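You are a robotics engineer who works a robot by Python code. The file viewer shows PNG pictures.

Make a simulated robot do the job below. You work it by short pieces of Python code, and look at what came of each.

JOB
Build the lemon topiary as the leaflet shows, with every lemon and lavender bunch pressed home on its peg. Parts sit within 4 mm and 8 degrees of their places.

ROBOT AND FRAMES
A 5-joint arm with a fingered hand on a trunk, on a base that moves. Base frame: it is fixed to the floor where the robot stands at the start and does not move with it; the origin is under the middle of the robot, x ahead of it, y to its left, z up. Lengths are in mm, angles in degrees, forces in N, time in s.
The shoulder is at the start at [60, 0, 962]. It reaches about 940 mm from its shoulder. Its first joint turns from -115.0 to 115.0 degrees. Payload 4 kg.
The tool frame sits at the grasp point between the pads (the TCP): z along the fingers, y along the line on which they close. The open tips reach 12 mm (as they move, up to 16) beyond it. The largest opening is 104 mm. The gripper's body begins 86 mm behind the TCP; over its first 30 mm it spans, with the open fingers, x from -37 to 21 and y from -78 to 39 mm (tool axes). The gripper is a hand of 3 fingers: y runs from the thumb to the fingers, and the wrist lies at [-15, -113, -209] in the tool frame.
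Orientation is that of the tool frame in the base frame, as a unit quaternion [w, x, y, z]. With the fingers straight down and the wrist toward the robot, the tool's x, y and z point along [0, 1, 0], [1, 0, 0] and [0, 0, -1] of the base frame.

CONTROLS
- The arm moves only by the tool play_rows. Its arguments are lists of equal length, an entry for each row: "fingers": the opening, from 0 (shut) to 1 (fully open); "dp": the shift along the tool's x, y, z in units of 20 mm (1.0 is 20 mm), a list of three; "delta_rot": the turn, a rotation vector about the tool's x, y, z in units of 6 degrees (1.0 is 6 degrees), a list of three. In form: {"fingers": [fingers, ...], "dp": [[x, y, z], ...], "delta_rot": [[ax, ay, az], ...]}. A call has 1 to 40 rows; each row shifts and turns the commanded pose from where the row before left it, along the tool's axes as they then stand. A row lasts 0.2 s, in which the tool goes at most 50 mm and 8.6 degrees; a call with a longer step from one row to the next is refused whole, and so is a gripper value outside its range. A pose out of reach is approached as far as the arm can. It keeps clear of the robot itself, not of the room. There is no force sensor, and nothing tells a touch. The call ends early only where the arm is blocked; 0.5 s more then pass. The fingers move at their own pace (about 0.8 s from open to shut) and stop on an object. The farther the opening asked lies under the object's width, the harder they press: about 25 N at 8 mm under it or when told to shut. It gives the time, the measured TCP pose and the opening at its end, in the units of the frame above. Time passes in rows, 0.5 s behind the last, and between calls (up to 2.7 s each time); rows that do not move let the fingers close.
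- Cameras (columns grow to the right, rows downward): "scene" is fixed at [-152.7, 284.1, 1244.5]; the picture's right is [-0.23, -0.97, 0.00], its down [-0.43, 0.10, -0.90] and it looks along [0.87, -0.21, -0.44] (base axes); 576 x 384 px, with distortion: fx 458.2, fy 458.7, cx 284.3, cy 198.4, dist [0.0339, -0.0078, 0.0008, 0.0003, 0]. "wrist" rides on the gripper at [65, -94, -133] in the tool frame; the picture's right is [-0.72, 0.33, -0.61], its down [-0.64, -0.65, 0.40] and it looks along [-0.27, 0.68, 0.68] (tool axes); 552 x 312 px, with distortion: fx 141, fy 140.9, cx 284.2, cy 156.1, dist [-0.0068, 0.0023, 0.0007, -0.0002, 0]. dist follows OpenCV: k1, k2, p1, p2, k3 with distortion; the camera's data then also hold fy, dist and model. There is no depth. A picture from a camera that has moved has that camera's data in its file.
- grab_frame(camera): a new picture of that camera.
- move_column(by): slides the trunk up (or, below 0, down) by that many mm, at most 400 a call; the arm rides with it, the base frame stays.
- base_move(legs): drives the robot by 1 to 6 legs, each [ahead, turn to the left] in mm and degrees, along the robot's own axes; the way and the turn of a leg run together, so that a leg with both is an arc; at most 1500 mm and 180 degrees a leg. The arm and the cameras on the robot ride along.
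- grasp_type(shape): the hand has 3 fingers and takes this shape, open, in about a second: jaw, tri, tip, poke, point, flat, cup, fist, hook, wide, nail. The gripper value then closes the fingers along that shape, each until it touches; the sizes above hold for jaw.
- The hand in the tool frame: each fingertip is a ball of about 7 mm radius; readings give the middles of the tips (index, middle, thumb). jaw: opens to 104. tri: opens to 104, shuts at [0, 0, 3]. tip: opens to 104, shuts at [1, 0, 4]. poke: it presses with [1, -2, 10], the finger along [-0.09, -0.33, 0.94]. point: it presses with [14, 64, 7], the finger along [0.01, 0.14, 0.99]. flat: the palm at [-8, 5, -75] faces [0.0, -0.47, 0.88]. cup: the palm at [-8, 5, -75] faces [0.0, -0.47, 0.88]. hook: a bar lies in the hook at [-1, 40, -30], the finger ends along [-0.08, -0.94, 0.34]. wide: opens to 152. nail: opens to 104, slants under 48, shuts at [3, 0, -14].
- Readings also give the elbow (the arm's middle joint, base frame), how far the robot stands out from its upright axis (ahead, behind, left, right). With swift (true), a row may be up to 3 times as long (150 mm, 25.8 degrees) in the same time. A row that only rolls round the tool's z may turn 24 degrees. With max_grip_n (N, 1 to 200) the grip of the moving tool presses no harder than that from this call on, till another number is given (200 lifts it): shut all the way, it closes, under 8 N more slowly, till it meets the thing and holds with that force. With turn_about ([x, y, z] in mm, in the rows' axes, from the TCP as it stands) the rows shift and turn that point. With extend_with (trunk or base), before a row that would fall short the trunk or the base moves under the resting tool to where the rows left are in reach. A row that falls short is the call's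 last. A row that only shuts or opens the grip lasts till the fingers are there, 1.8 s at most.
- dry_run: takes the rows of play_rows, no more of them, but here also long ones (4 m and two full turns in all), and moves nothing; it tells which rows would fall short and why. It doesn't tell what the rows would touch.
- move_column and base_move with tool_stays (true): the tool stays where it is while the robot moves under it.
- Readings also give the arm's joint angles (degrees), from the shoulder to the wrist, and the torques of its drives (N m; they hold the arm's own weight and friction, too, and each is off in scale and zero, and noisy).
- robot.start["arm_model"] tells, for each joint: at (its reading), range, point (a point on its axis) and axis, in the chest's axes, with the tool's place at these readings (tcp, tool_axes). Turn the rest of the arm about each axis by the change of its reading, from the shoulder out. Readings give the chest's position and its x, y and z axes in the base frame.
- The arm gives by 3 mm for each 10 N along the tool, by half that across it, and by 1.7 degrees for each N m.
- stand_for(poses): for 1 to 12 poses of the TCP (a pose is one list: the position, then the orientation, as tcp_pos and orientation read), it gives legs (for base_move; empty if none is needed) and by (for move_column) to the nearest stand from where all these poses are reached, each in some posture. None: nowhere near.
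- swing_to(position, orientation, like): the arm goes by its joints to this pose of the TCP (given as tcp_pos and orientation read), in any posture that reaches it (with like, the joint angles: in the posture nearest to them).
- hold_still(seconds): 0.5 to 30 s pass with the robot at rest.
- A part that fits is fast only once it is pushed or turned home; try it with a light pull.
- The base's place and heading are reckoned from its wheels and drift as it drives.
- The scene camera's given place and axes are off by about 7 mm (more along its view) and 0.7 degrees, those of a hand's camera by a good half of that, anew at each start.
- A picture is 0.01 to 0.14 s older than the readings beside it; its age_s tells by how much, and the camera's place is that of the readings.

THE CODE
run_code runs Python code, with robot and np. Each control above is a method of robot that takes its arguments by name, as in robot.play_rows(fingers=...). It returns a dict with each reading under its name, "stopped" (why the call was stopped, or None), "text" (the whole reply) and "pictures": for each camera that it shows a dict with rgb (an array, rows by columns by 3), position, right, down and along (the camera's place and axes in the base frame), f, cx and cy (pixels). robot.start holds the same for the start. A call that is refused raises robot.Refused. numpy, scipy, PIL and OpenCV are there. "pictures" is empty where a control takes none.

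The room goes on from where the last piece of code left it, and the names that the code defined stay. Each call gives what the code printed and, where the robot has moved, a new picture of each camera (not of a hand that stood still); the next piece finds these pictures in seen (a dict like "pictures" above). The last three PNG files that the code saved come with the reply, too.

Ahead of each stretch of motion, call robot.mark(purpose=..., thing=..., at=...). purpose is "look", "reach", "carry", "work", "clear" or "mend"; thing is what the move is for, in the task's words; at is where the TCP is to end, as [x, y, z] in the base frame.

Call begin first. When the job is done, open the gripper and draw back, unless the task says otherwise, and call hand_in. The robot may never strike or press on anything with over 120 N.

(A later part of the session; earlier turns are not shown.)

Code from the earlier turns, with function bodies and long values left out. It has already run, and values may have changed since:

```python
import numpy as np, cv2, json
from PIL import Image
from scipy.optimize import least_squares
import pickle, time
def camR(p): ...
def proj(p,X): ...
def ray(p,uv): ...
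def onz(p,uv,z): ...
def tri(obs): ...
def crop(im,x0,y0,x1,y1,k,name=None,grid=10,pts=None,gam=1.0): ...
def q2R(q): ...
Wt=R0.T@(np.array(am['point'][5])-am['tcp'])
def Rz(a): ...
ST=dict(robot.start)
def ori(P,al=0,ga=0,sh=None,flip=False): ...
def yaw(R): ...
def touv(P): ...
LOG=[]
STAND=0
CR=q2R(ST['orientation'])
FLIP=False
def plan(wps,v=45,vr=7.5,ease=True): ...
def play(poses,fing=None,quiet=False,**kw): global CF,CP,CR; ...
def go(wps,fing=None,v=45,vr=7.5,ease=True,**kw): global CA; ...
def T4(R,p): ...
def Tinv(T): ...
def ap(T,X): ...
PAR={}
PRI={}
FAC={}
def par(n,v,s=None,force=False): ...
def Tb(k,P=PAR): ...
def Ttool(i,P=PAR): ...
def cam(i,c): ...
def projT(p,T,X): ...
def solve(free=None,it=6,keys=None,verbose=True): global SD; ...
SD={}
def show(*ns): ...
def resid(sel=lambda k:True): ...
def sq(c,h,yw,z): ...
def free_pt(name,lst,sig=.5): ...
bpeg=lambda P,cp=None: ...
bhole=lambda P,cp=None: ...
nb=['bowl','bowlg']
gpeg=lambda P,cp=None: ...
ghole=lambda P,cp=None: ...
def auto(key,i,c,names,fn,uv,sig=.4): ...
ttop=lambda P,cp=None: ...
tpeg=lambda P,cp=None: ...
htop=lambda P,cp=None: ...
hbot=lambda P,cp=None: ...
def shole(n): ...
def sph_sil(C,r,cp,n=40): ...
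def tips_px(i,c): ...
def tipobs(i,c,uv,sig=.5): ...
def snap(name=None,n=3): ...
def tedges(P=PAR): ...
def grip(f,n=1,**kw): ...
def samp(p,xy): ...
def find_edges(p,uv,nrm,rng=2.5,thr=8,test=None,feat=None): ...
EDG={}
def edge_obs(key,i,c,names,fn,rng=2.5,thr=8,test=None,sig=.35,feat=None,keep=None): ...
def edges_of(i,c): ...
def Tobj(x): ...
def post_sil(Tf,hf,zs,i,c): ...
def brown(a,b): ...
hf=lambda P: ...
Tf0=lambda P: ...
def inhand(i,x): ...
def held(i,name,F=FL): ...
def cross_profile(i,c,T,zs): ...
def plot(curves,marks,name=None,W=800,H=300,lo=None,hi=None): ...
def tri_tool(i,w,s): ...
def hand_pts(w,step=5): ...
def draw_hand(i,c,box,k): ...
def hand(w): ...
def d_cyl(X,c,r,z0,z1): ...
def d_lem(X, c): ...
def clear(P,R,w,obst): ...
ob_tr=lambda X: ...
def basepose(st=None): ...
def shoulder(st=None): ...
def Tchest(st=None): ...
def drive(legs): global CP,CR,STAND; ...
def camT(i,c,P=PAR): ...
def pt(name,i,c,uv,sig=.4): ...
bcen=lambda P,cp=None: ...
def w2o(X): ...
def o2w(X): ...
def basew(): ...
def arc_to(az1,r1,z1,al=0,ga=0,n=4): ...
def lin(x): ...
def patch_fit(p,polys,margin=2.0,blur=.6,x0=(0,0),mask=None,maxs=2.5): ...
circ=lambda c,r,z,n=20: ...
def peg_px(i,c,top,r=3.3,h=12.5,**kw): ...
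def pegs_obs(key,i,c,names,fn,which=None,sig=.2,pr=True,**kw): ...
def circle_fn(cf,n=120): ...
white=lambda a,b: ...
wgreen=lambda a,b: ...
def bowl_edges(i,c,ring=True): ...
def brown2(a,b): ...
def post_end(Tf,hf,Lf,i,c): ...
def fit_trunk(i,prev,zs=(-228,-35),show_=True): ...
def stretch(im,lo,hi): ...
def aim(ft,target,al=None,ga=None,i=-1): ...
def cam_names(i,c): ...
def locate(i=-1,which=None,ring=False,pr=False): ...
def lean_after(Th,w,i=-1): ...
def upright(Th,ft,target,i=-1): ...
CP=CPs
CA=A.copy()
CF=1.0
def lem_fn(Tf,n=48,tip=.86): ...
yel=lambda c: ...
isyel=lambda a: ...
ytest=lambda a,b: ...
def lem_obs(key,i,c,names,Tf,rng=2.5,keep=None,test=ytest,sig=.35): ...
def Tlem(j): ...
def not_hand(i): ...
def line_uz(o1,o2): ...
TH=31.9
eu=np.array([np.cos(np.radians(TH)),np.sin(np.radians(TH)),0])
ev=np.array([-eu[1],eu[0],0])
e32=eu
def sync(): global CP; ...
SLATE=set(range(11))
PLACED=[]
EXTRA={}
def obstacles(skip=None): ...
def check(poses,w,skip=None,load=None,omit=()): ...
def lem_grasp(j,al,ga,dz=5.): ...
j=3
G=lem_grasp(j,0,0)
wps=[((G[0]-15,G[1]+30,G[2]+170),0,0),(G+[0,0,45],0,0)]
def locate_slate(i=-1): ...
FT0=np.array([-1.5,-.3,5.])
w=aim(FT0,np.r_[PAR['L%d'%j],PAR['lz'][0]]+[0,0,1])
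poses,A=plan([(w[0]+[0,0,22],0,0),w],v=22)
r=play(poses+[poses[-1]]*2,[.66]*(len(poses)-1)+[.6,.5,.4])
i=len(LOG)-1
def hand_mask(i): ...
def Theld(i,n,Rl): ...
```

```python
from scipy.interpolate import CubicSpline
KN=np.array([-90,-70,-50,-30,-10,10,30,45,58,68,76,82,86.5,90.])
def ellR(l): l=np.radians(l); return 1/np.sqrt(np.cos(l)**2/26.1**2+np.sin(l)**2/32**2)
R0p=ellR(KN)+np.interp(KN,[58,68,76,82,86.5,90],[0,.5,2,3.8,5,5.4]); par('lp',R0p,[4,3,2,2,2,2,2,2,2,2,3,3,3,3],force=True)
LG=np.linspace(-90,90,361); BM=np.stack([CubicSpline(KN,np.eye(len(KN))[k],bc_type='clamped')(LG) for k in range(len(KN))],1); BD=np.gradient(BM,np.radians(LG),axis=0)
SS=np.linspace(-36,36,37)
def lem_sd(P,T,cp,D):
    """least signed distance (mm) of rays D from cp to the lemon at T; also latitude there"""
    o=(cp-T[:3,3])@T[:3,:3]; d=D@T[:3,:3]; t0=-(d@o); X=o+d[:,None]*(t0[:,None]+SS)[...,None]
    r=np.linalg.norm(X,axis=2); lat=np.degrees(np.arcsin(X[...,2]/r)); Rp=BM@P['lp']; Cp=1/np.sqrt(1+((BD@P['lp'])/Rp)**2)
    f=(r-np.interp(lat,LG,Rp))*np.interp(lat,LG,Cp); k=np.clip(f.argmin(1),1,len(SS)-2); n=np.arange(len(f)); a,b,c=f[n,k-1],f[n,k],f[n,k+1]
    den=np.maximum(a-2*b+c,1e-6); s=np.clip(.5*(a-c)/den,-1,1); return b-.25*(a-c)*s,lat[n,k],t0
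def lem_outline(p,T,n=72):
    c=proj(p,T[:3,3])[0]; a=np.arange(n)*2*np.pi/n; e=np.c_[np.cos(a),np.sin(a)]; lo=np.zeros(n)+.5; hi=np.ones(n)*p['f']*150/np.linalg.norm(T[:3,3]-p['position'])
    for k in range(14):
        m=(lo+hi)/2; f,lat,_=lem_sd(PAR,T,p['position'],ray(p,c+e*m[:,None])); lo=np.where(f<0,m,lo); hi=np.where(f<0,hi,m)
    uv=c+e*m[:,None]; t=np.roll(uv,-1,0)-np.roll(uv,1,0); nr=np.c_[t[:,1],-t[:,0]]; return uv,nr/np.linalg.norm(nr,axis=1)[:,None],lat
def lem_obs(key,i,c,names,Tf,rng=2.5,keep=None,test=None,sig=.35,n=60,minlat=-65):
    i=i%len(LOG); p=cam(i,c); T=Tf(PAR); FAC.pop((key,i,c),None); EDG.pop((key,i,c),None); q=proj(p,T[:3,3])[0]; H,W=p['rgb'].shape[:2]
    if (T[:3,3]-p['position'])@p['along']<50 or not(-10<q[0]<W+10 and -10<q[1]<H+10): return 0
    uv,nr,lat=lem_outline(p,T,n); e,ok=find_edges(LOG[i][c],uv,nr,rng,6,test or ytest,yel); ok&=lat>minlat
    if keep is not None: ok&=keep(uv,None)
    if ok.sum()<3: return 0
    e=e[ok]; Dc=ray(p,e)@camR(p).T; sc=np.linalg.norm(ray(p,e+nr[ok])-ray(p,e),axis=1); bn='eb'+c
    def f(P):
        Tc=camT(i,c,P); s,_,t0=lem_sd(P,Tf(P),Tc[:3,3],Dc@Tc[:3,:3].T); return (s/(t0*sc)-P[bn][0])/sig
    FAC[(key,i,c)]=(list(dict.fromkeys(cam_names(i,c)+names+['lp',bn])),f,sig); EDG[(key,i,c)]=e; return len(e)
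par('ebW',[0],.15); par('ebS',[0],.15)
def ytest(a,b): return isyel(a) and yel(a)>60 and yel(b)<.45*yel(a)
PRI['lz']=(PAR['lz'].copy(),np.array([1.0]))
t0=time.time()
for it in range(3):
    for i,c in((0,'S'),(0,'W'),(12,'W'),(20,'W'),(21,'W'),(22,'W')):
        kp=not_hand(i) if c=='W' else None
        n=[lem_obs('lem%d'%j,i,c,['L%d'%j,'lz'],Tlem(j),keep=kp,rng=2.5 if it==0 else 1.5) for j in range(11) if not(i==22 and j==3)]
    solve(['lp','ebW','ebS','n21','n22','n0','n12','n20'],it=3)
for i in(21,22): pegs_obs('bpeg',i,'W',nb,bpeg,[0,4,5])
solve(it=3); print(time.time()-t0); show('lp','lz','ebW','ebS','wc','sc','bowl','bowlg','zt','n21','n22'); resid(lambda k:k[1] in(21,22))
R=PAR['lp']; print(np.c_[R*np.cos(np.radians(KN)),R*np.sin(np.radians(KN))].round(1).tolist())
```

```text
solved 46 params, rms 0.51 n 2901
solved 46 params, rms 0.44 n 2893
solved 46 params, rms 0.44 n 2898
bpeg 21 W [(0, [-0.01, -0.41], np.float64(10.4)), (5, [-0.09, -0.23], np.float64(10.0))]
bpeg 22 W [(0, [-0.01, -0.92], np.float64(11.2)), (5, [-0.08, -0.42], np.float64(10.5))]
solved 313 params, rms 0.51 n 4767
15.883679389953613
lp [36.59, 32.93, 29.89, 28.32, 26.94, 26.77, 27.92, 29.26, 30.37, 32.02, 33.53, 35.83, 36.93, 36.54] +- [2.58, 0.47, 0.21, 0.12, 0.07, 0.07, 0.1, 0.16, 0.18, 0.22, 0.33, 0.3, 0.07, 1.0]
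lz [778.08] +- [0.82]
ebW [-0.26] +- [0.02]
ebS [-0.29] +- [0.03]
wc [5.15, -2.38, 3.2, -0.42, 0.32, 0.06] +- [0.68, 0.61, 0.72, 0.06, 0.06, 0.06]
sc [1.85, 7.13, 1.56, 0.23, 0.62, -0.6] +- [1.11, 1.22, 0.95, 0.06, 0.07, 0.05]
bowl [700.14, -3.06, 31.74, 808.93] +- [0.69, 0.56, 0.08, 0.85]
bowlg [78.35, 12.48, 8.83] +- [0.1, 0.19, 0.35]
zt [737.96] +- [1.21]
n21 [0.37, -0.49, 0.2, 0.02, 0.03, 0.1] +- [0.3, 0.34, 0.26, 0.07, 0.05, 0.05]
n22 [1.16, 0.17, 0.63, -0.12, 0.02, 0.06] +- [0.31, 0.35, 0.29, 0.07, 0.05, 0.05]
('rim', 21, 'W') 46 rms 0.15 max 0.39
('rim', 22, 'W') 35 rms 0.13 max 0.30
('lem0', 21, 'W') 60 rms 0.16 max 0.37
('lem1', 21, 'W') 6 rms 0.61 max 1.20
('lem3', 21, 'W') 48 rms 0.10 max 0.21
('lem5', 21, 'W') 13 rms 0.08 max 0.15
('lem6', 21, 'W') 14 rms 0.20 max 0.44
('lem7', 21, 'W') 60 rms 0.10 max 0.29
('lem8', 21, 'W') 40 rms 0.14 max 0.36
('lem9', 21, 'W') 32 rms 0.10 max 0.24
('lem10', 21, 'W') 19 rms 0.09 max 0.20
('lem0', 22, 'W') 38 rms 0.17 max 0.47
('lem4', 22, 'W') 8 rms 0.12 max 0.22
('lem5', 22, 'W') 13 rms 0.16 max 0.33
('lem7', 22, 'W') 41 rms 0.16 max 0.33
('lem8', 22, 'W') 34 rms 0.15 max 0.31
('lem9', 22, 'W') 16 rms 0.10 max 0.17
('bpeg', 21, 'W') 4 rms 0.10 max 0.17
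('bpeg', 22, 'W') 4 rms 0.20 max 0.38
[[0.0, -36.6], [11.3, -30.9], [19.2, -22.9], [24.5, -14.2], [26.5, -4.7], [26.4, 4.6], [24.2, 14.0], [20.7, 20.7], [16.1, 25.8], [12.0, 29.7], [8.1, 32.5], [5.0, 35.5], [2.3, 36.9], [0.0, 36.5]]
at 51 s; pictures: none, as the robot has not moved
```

```python
LBOT=34.5
def thumb_mask(i):
    p=cam(i,'W'); H=hand_pts(LOG[i]['st']['grip_width'],3); H=H[H[:,1]<-15]; X=ap(Ttool(i),H[:,:3]); z=(X-p['position'])@p['along']; m=z>45; uv=proj(p,X[m]); r=H[m,3]/z[m]*p['f']+1.5
    return lambda u,X:(np.linalg.norm(u[:,None]-uv[None],axis=2)-r).min(1)>0
def scene_mask(i,w=None):   # parts of the hand that lie in front of the TCP, as the scene camera sees them
    p=cam(i,'S'); H=hand_pts(LOG[i]['st']['grip_width'],3); X=ap(Ttool(i),H[:,:3]); z=(X-p['position'])@p['along']; m=z<(Ttool(i)[:3,3]-p['position'])@p['along']+5; uv=proj(p,X[m]); r=H[m,3]/z[m]*p['f']+1
    return lambda u,X:(np.linalg.norm(u[:,None]-uv[None],axis=2)-r).min(1)>0
def Hlem(x,Rl): return T4(Rl@cv2.Rodrigues(np.radians([x[3],x[4],0.]))[0],x[:3])
def fit_held(i,x0,Rl,sig=(2,3,1.5,6,6),useS=True,pr=True):
    i=i%len(LOG); n='hl%d'%i; par(n,x0,sig,force=True); Tf=lambda P:Ttool(i,P)@Hlem(P[n],Rl)
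    for it in range(4):
        a=lem_obs('held',i,'W',[n,'n%d'%i],Tf,rng=4 if it==0 else 1.8,keep=thumb_mask(i),n=120)
        b=lem_obs('held',i,'S',[n,'n%d'%i],Tf,rng=3 if it==0 else 1.5,keep=scene_mask(i),n=60,sig=.5) if useS else 0
        solve([n],verbose=False)
    if pr: show(n); print(a,b); resid(lambda k:k[1]==i and k[0]=='held')
    return Hlem(PAR[n],Rl)
def view_held(i,Hl,name='a.png',extra=None):
    i=i%len(LOG); T=Ttool(i)@Hl; o=[]
    for c,k,hw,hh in(('W',10,50,45),('S',15,30,30)):
        p=cam(i,c); q=proj(p,ap(T,[0,0,-12]))[0]; pts=lem_outline(p,T,90)[0]
        if extra is not None: pts=np.vstack([pts,proj(p,extra)])
        o.append(crop(p,int(q[0])-hw,int(q[1])-hh,int(q[0])+hw,int(q[1])+hh,k,pts=pts,gam=.8))
    Image.fromarray(np.hstack(o)).save(name)
i=22; Rl=Ttool(i)[:3,:3].T@Rz(yaw(Ttool(i)[:3,:3]))
Hl=fit_held(i,[-1.5,1.5,3.6,0,0],Rl); view_held(i,Hl)
T=Ttool(i)@Hl; print('bottom moved',ap(T,[0,0,-LBOT])-np.r_[PAR['L3'],PAR['lz'][0]-LBOT])
```

```text
hl22 [-0.73, 1.41, 0.58, -3.52, 8.89] +- [0.16, 0.37, 0.51, 0.73, 0.88]
66 27
('held', 22, 'W') 66 rms 0.15 max 0.31
('held', 22, 'S') 27 rms 0.26 max 0.49
bottom moved [-1.5 -1.6  3.9]
at 51 s; pictures: a.png
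```

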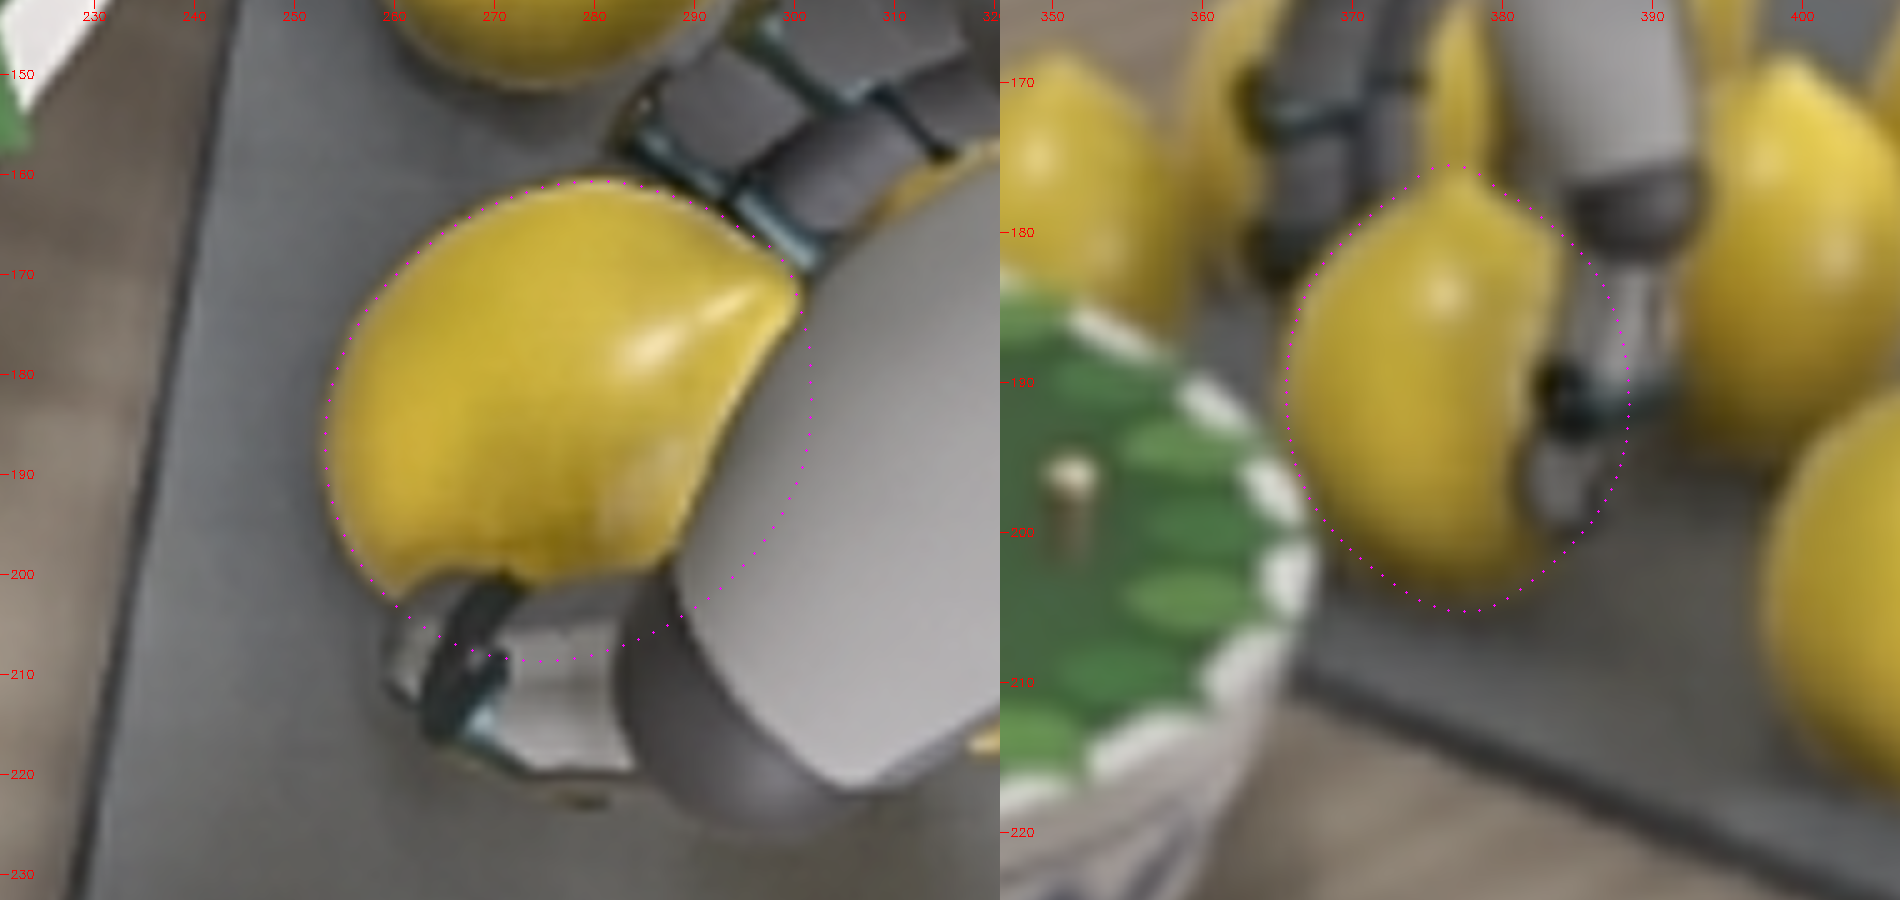

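```python
def upright0(Hl,ft,target):
    t=w2o(target)
    def pose(a):
        P=t.copy()
        for k in range(4): R=ori(P,*a,flip=FLIP); P=t-R@ft
        return P,R
    r=least_squares(lambda a:(pose(a)[1]@Hl[:3,2])[:2],CA+.01,diff_step=1e-3); return (pose(r.x)[0],*r.x)
def lem_load(Hl): return np.array([np.r_[ap(Hl,[0,0,z]),r] for z,r in((0,26.6),(-12,22),(12,22))])
ft=ap(Hl,[0,0,-LBOT]); k=5; peg=bpeg(PAR)[k]
w=upright0(Hl,ft,peg+[0,0,8]); print(w)
wps=[(CP+[0,0,60],*CA),(CP+[-8,22,112],w[1]/2,w[2]/2),(w[0]+[4,-12,28],w[1],w[2]),w]
poses,_=plan(wps,v=35); print(len(poses),check(poses,46,load=lem_load(Hl)))
robot.mark(purpose='carry',thing='lemon 1',at=(w[0]-[0,0,20]).tolist())
r=go(wps,v=35); print(r['fingertips'],r['joint torques']); snap('over peg 5'); i=len(LOG)-1
locate(i,[0,1,2,3,4,5],pr=True)
Hl=fit_held(i,PAR['hl22'],Rl,sig=(1,1,1,3,3)); view_held(i,Hl,extra=bpeg(PAR))
T=Ttool(i)@Hl; print('hole - peg',ap(T,[0,0,-LBOT])-peg,'lean',np.degrees(T[:2,2]))
crop(LOG[i]['W'],100,60,400,312,5,'b.png',pts=edges_of(i,'W'))
```

```text
(array([742. , -76. , 864.3]), np.float64(3.72209028260423), np.float64(-8.948382345722505))
8 {'trunk': 48, '*trunk': 42, 'bowl': 38, '*bowl': 20, 'table': 48, '*table': 26, 'slate': 23, '*slate': 32}
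t 53.1 stop None tcp [739.5 -77.5 863.7] err [-2.5 -1.5 -0.6] rot err [0.13, 0.06, -0.08] w 45.7 q [-76.8, 13.1, 0.0, 123.4, 0.0, -2.5, 5.3] chest [211.9, -212.9, 961.0]
[[6.1, 30.0, 3.6], [-10.9, 30.5, 3.0], [0.4, -28.8, 3.1]] [-0.39, -8.51, 0.49, -7.5, 0.0, -1.11, 0.08]
bpeg 23 W [(0, [-0.44, 0.48], np.float64(8.8)), (1, [-0.8, 0.22], np.float64(12.1)), (2, [-1.54, 0.59], np.float64(12.7)), (3, [-2.26, 1.91], np.float64(11.7)), (4, [-0.92, 1.64], np.float64(12.6)), (5, [2.22, -0.71], np.float64(13.6))]
bpeg 23 W [(0, [-0.09, -0.02], np.float64(8.3)), (1, [-0.09, -0.3], np.float64(11.0)), (2, [0.04, -0.38], np.float64(12.8)), (3, [0.16, -0.22], np.float64(13.2)), (4, [-0.04, 0.13], np.float64(13.2))]
n23 [0.04, 1.24, 0.03, 0.05, 0.03, -0.02] +- [0.12, 0.11, 0.16, 0.06, 0.07, 0.05]
hl23 [-1.01, 0.97, 1.97, -0.95, 10.16] +- [0.14, 0.3, 0.41, 0.73, 0.71]
65 29
('held', 23, 'W') 65 rms 0.17 max 0.45
('held', 23, 'S') 29 rms 0.26 max 0.65
hole - peg [-2.4 -0.1  7.4] lean [ 2.1 -2.3]
at 53 s; pictures: scene, wrist, a.png, b.png
```

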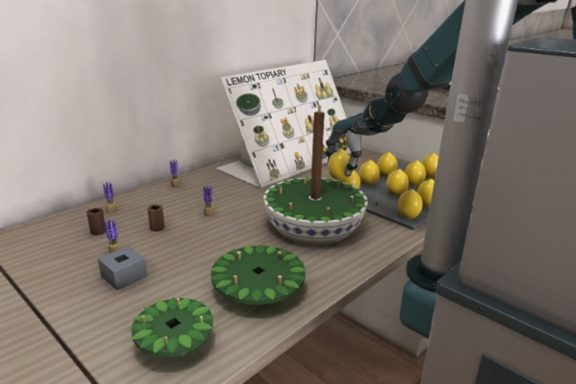

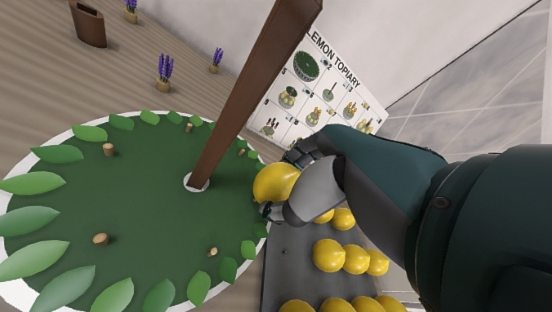

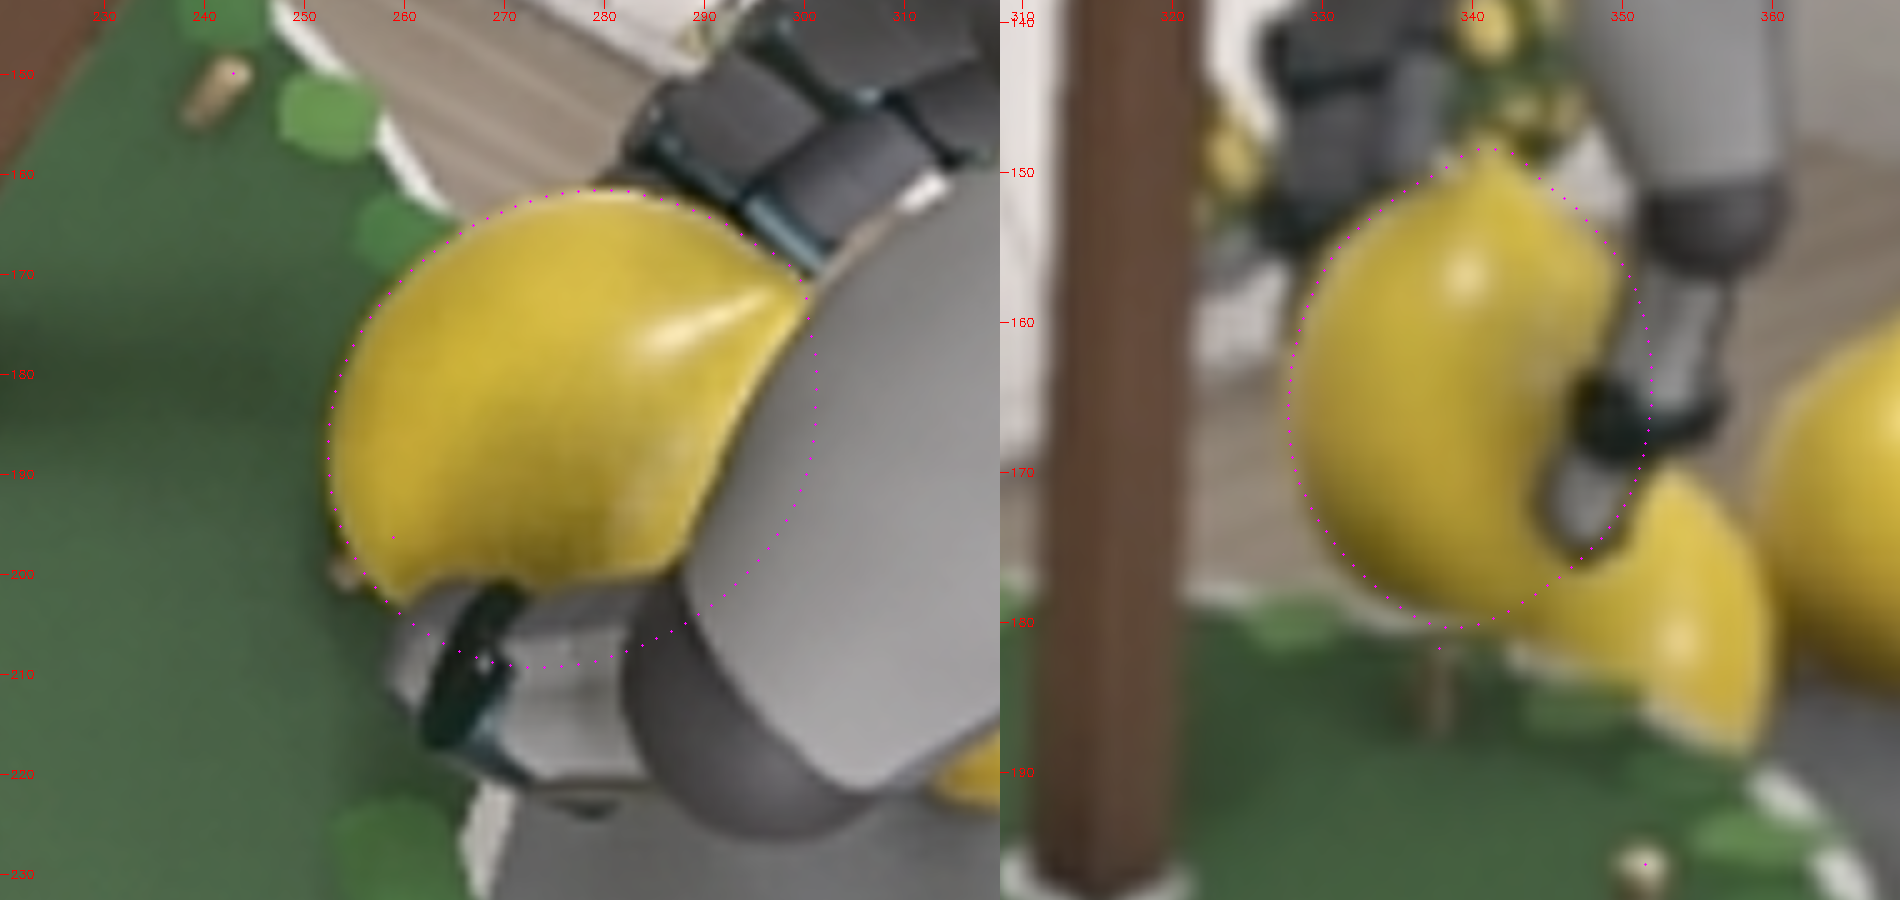

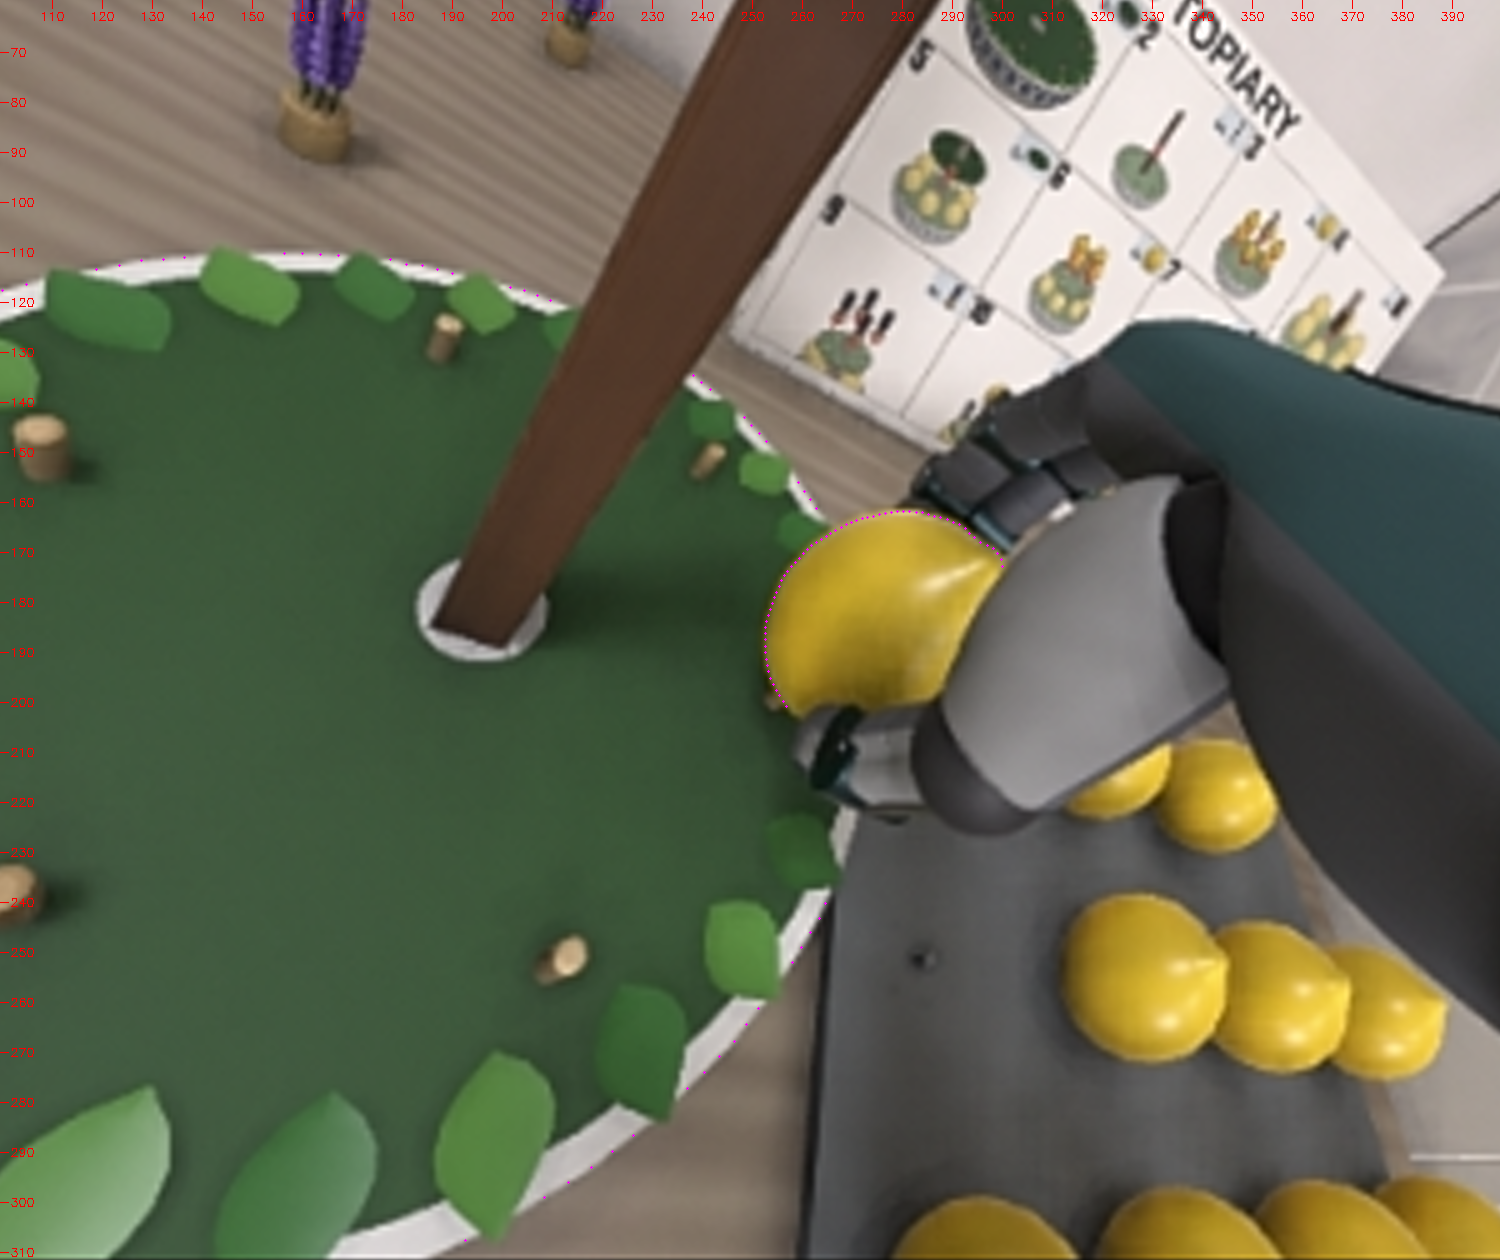

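```python
ft=ap(Hl,[0,0,-LBOT]); w=upright(Hl,ft,peg+[0,0,2.5]); print(w,w[0]-CP)
r=go([w],v=8); print(r['fingertips'],r['joint torques']); snap('at peg 5'); i=len(LOG)-1
locate(i,[0,1,2,3,4])
Hl=fit_held(i,PAR['hl23'],Rl,sig=(.5,.5,.5,1.5,1.5)); view_held(i,Hl,extra=bpeg(PAR))
T=Ttool(i)@Hl; print('hole - peg',ap(T,[0,0,-LBOT])-peg,'lean',np.degrees(T[:2,2]))
```

```text
(array([743. , -74.6, 859.4]), np.float64(0.9378567538393493), np.float64(-10.355170995159737)) [ 1.1  1.4 -4.9]
t 53.8 stop None tcp [741.2 -75.7 858.5] err [-1.8 -1.1 -0.9] rot err [0.34, -0.17, -0.2] w 45.7 q [-77.2, 13.9, 0.0, 124.1, 0.0, -5.7, 1.6] chest [211.9, -212.8, 961.0]
[[6.1, 30.0, 3.6], [-10.9, 30.5, 3.0], [0.4, -28.8, 3.1]] [-0.31, -8.61, 0.42, -7.27, 0.0, -1.17, 0.07]
n24 [0.22, 1.51, 0.29, -0.04, 0.06, -0.03] +- [0.11, 0.11, 0.16, 0.06, 0.06, 0.05]
hl24 [-1.05, 1.16, 2.33, -1.21, 10.65] +- [0.11, 0.22, 0.3, 0.59, 0.6]
67 31
('held', 24, 'W') 67 rms 0.17 max 0.35
('held', 24, 'S') 31 rms 0.30 max 0.78
hole - peg [1.2 1.2 2. ] lean [0.1 0.1]
at 54 s; pictures: scene, wrist, a.png
```

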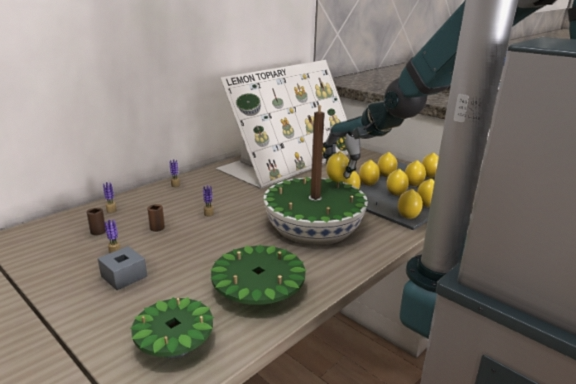

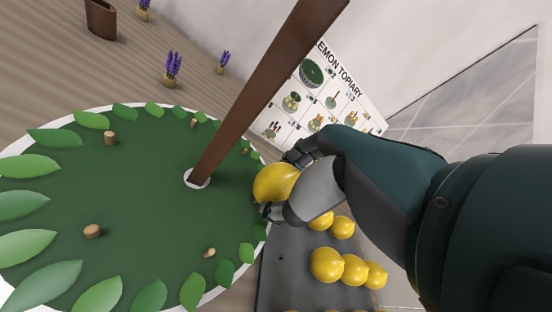

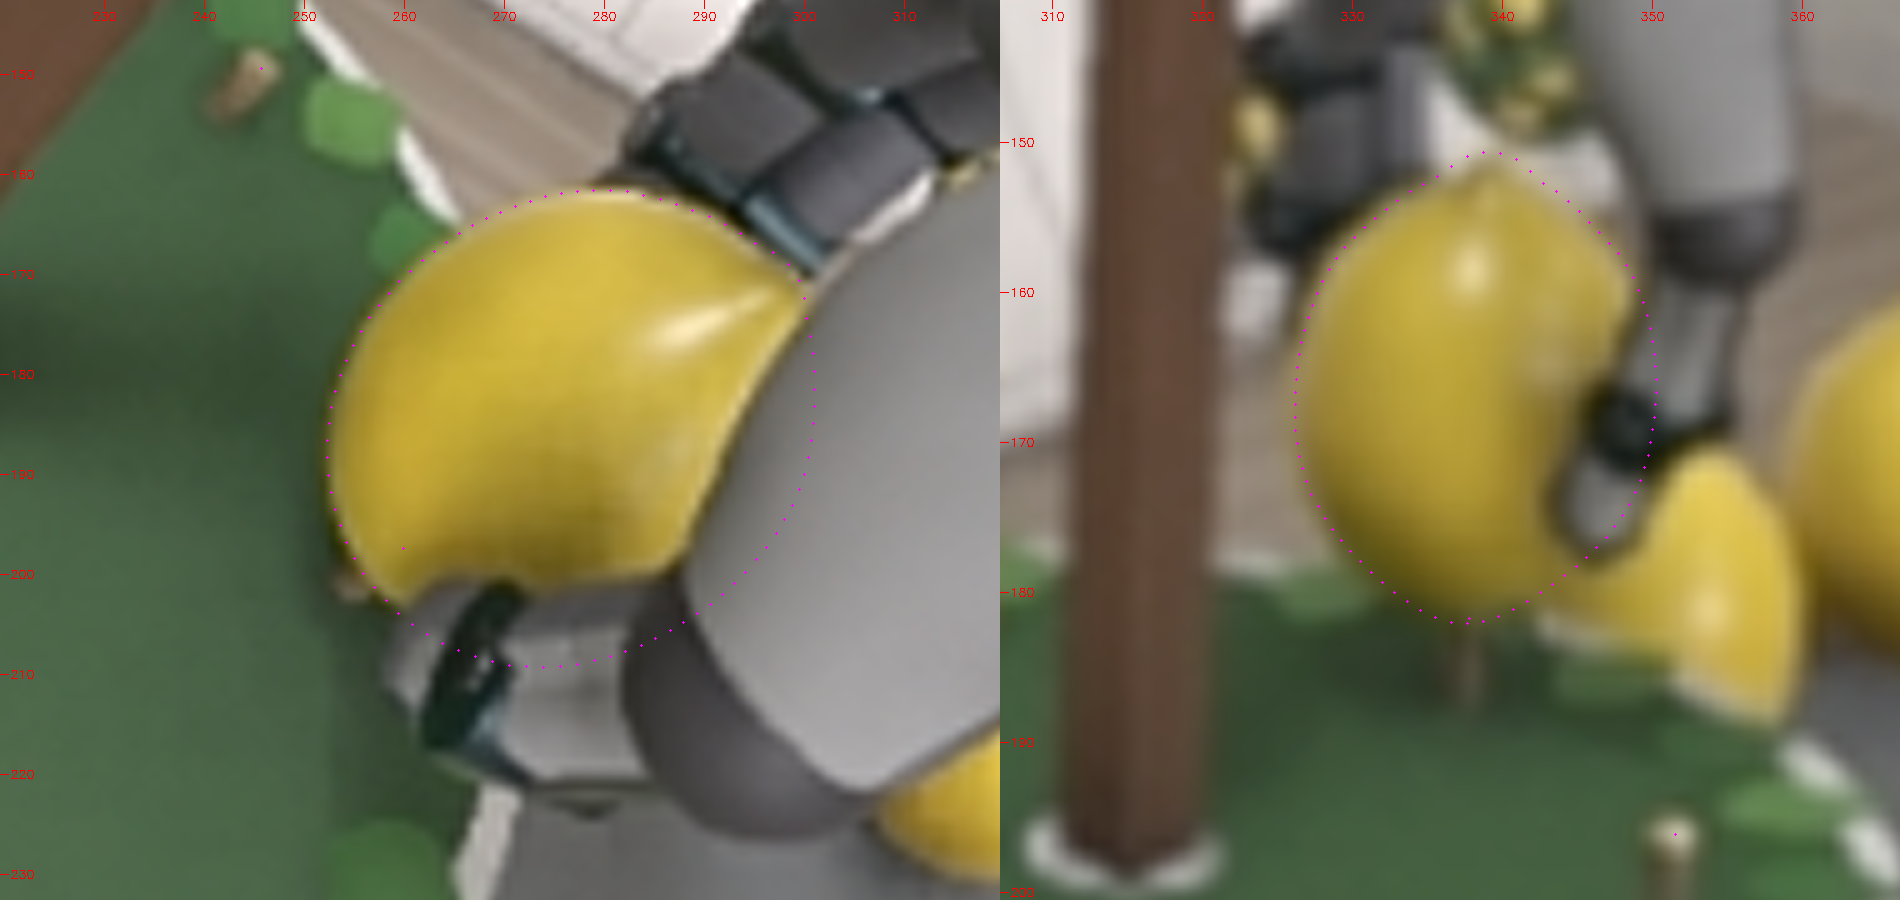

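```python
def force(r,base):
    """upward force on the tool from the change in elbow and wrist torque"""
    R=q2R(r['orientation']); P=np.array(r['tcp_pos']); d=P-shoulder(r); e=d[:2]/np.linalg.norm(d[:2])
    lw=-(R@Wt)[:2]@e; le=(P-np.array(r['elbow']))[:2]@e; t=np.array(r['joint torques'])-base
    return round(t[5]/lw*1000,1),round(t[3]/le*1000,1)
def down(off,steps,fing=None):
    P0=CP.copy(); poses=[(P0+[off[0],off[1],-dz],ori(P0+[off[0],off[1],-dz],*CA,flip=FLIP)) for dz in steps]; return play(poses,fing)
def state(peg,prev,which,sig=(1,1,2,4,4),name='a.png'):
    global Hl
    i=len(LOG)-1; locate(i,which); Hl=fit_held(i,PAR[prev],Rl,sig=sig); view_held(i,Hl,name)
    T=Ttool(i)@Hl; print('hole - peg',ap(T,[0,0,-LBOT])-peg,'lean',np.degrees(T[:2,2]),'force',force(ST,base)); return 'hl%d'%i
base=np.array(ST['joint torques'])
r=down([-1.1,-1.0],[.3,1.5,3,5,7,9]); print(r['fingertips'],r['joint torques']); snap('onto peg 5')
hn=state(peg,'hl24',[0,1,2,3,4])
```

```text
t 55.5 stop None tcp [740.7 -76.8 857. ] err [-1.2 -1.2  6.6] rot err [0.41, -0.48, -0.29] w 46.4 q [-77.1, 14.3, 0.0, 124.6, 0.0, -6.8, 1.6] chest [211.3, -213.0, 961.1]
[[6.1, 30.0, 3.6], [-10.9, 30.5, 3.0], [-0.5, -28.6, 2.1]] [0.07, -4.89, 0.49, -2.69, -0.02, 0.99, -0.1]
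n25 [0.67, 0.67, 1.08, 0.03, 0.02, -0.06] +- [0.1, 0.11, 0.15, 0.06, 0.06, 0.05]
hl25 [-1.03, 1.6, 1.5, -0.98, 11.48] +- [0.14, 0.3, 0.42, 0.67, 0.75]
67 32
('held', 25, 'W') 67 rms 0.20 max 0.43
('held', 25, 'S') 32 rms 0.27 max 0.90
hole - peg [ 0.2  0.1 -1. ] lean [0.7 0.1] force (np.float64(14.2), np.float64(11.1))
at 55 s; pictures: scene, wrist, a.png
```

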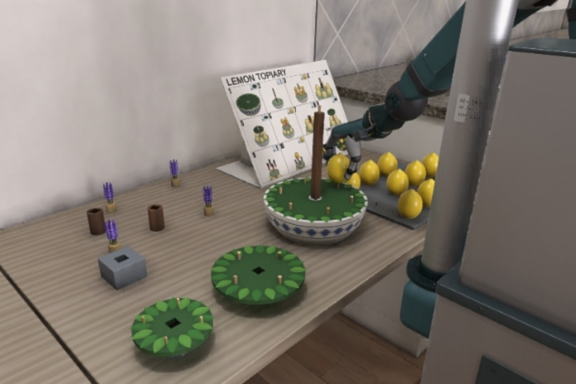

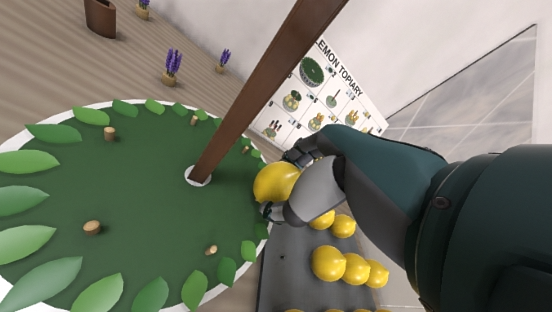

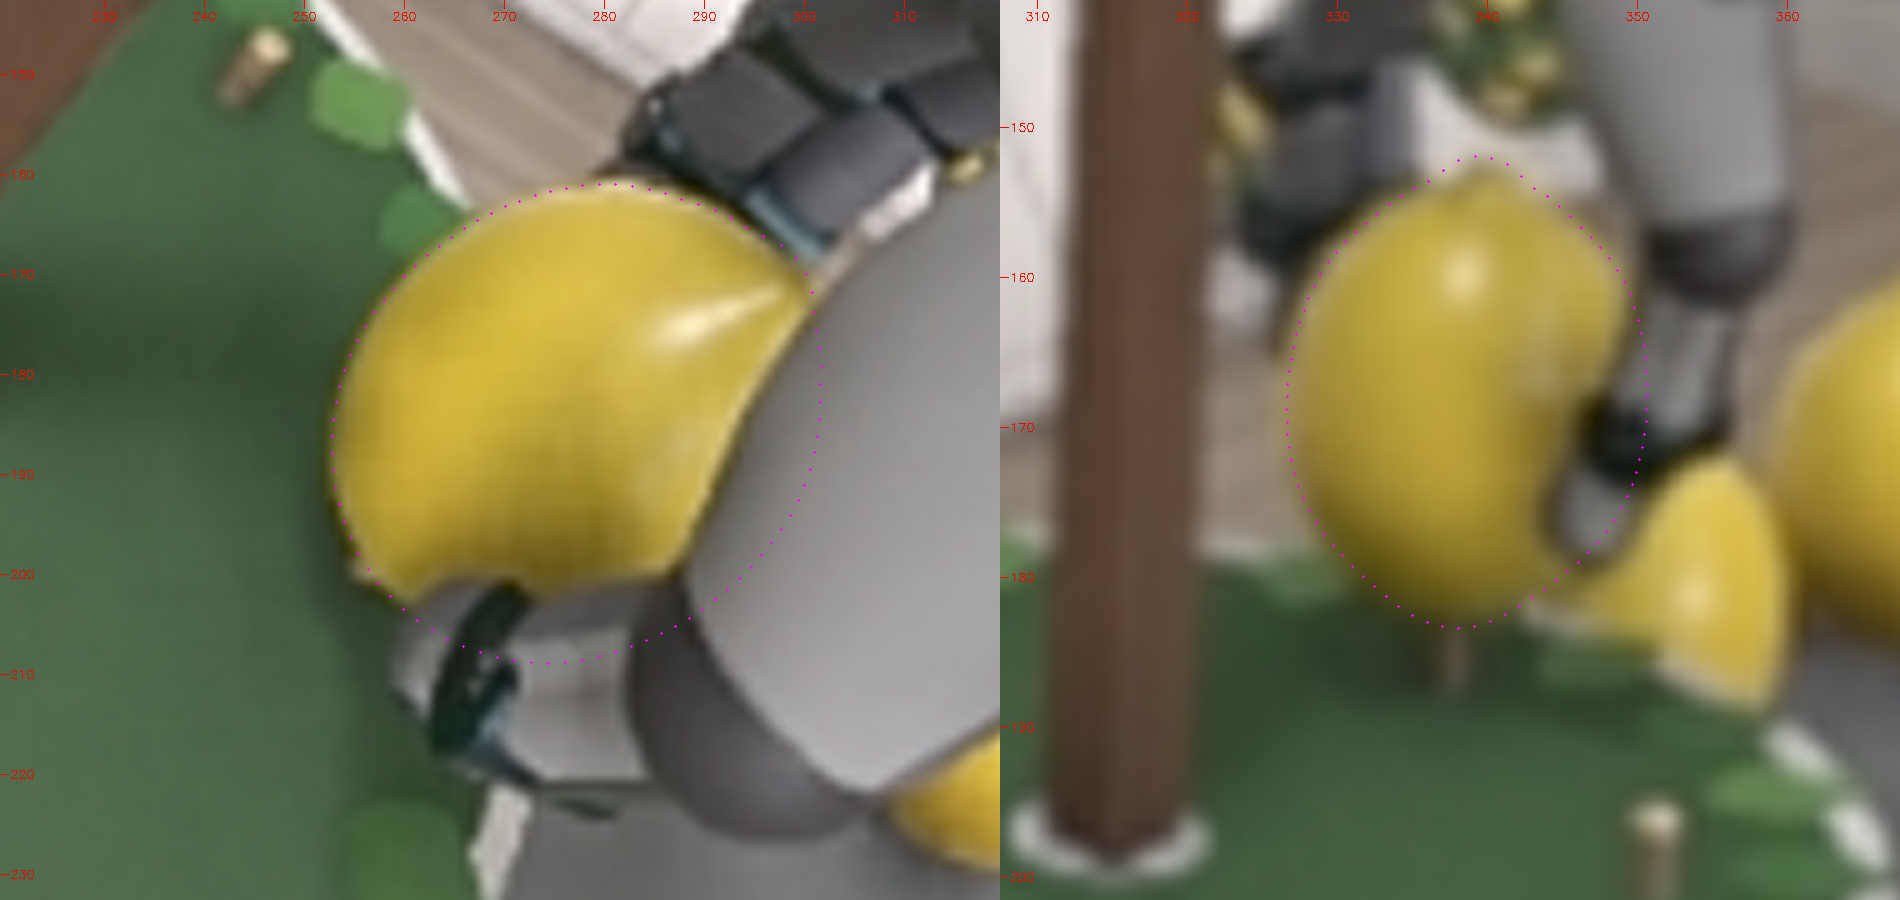

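```python
def trial(i,cs,Tprior,keepW=None,keepS=None,sig=(3,3,3,10,10)):
    n='tmp'; par(n,np.zeros(5),sig,force=True); Tf=lambda P:Tprior@Hlem(P[n],np.eye(3))
    for it in range(4):
        for c in cs: lem_obs('tmp',i,c,[n],Tf,rng=1.8,keep=keepW if c=='W' else keepS,n=120)
        solve([n],verbose=False)
    out=(PAR[n].round(1).tolist(),SD[n].round(1).tolist(),[round(float(np.sqrt((FAC[('tmp',i,c)][1](PAR)**2).mean())*.35),2) for c in cs])
    for c in cs: FAC.pop(('tmp',i,c)); 
    return out
for i,j in((21,3),(21,0),(21,7),(22,0),(22,7),(22,8),(23,4)):
    T0=Tlem(j)(PAR); T0[:3,:3]=Rz(15); print(i,j,trial(i,'W',T0,not_hand(i)))
for j in (7,8,3): T0=Tlem(j)(PAR); T0[:3,:3]=Rz(15); print('S',j,trial(0,'S',T0,sig=(1,1,1,10,10)))
for i in(23,24,25):
    T0=Ttool(i)@Hlem(PAR['hl%d'%i],Rl); print(i,'W',trial(i,'W',T0,thumb_mask(i))); print(i,'S',trial(i,'S',T0,None,scene_mask(i),sig=(1,1,1,10,10)))
pegbase=np.vstack([circ(peg,3.2,peg[2]-12.5,12),circ(peg,3.2,peg[2]-6,12)])
Image.fromarray(np.hstack([crop(LOG[i]['W'],245,188,270,213,20,pts=proj(cam(i,'W'),pegbase),gam=.6) for i in(23,24,25)])).save('a.png')
Image.fromarray(np.hstack([crop(LOG[i]['W'],280,155,310,185,20,pts=edges_of(i,'W'),gam=.8) for i in(22,25)]+[crop(LOG[21]['W'],255,172,285,202,20,pts=edges_of(21,'W'),gam=.8)])).save('b.png')
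crop(LOG[25]['W'],270,245,300,270,24,'c.png',gam=.6)
```

```text
21 3 ([0.0, -0.1, 0.0, -0.2, 0.6], [0.5, 0.4, 1.0, 1.9, 2.0], [0.09])
21 0 ([1.2, -0.3, -1.2, -0.3, -0.5], [0.5, 0.2, 0.6, 1.1, 1.3], [0.09])
21 7 ([-0.0, -0.1, -0.2, 0.2, 0.8], [0.0, 0.2, 0.4, 1.2, 0.7], [0.1])
22 0 ([0.9, -0.3, -0.7, -0.8, 1.1], [0.8, 0.1, 0.5, 0.9, 1.0], [0.12])
22 7 ([0.1, -0.3, -0.5, 2.1, 0.2], [0.1, 0.3, 0.5, 1.1, 0.8], [0.11])
22 8 ([0.0, 0.0, 0.1, 1.6, 1.5], [0.1, 0.4, 0.3, 2.0, 0.9], [0.13])
23 4 ([0.4, -0.6, -0.4, -0.3, 2.1], [0.4, 0.8, 0.6, 2.0, 1.1], [0.15])
S 7 ([-0.3, 0.1, 0.0, 0.3, 2.2], [0.6, 0.6, 0.5, 1.2, 1.2], [0.17])
S 8 ([-0.2, 0.4, -0.6, 2.9, 3.1], [0.6, 0.7, 0.5, 2.4, 1.6], [0.1])
S 3 ([0.4, -0.5, 0.8, -1.9, 3.3], [0.7, 0.6, 0.5, 1.3, 2.5], [0.16])
23 W ([-1.3, 0.4, 1.4, -0.3, -1.5], [0.9, 0.3, 0.9, 0.9, 1.2], [0.15])
23 S ([0.3, 0.2, 0.1, -4.5, -6.7], [0.8, 0.6, 0.4, 1.3, 1.9], [0.13])
24 W ([-1.6, 0.4, 1.6, -0.4, -1.8], [0.9, 0.3, 0.9, 0.9, 1.2], [0.14])
24 S ([0.2, 0.4, 0.4, -5.0, -7.0], [0.7, 0.6, 0.4, 1.2, 1.5], [0.21])
25 W ([-2.5, 0.7, 2.5, -0.8, -3.0], [0.9, 0.3, 0.9, 0.9, 1.2], [0.14])
25 S ([-0.0, 0.4, 0.2, -2.5, -6.0], [0.7, 0.6, 0.4, 1.0, 1.3], [0.19])
at 55 s; pictures: a.png, b.png, c.png
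```

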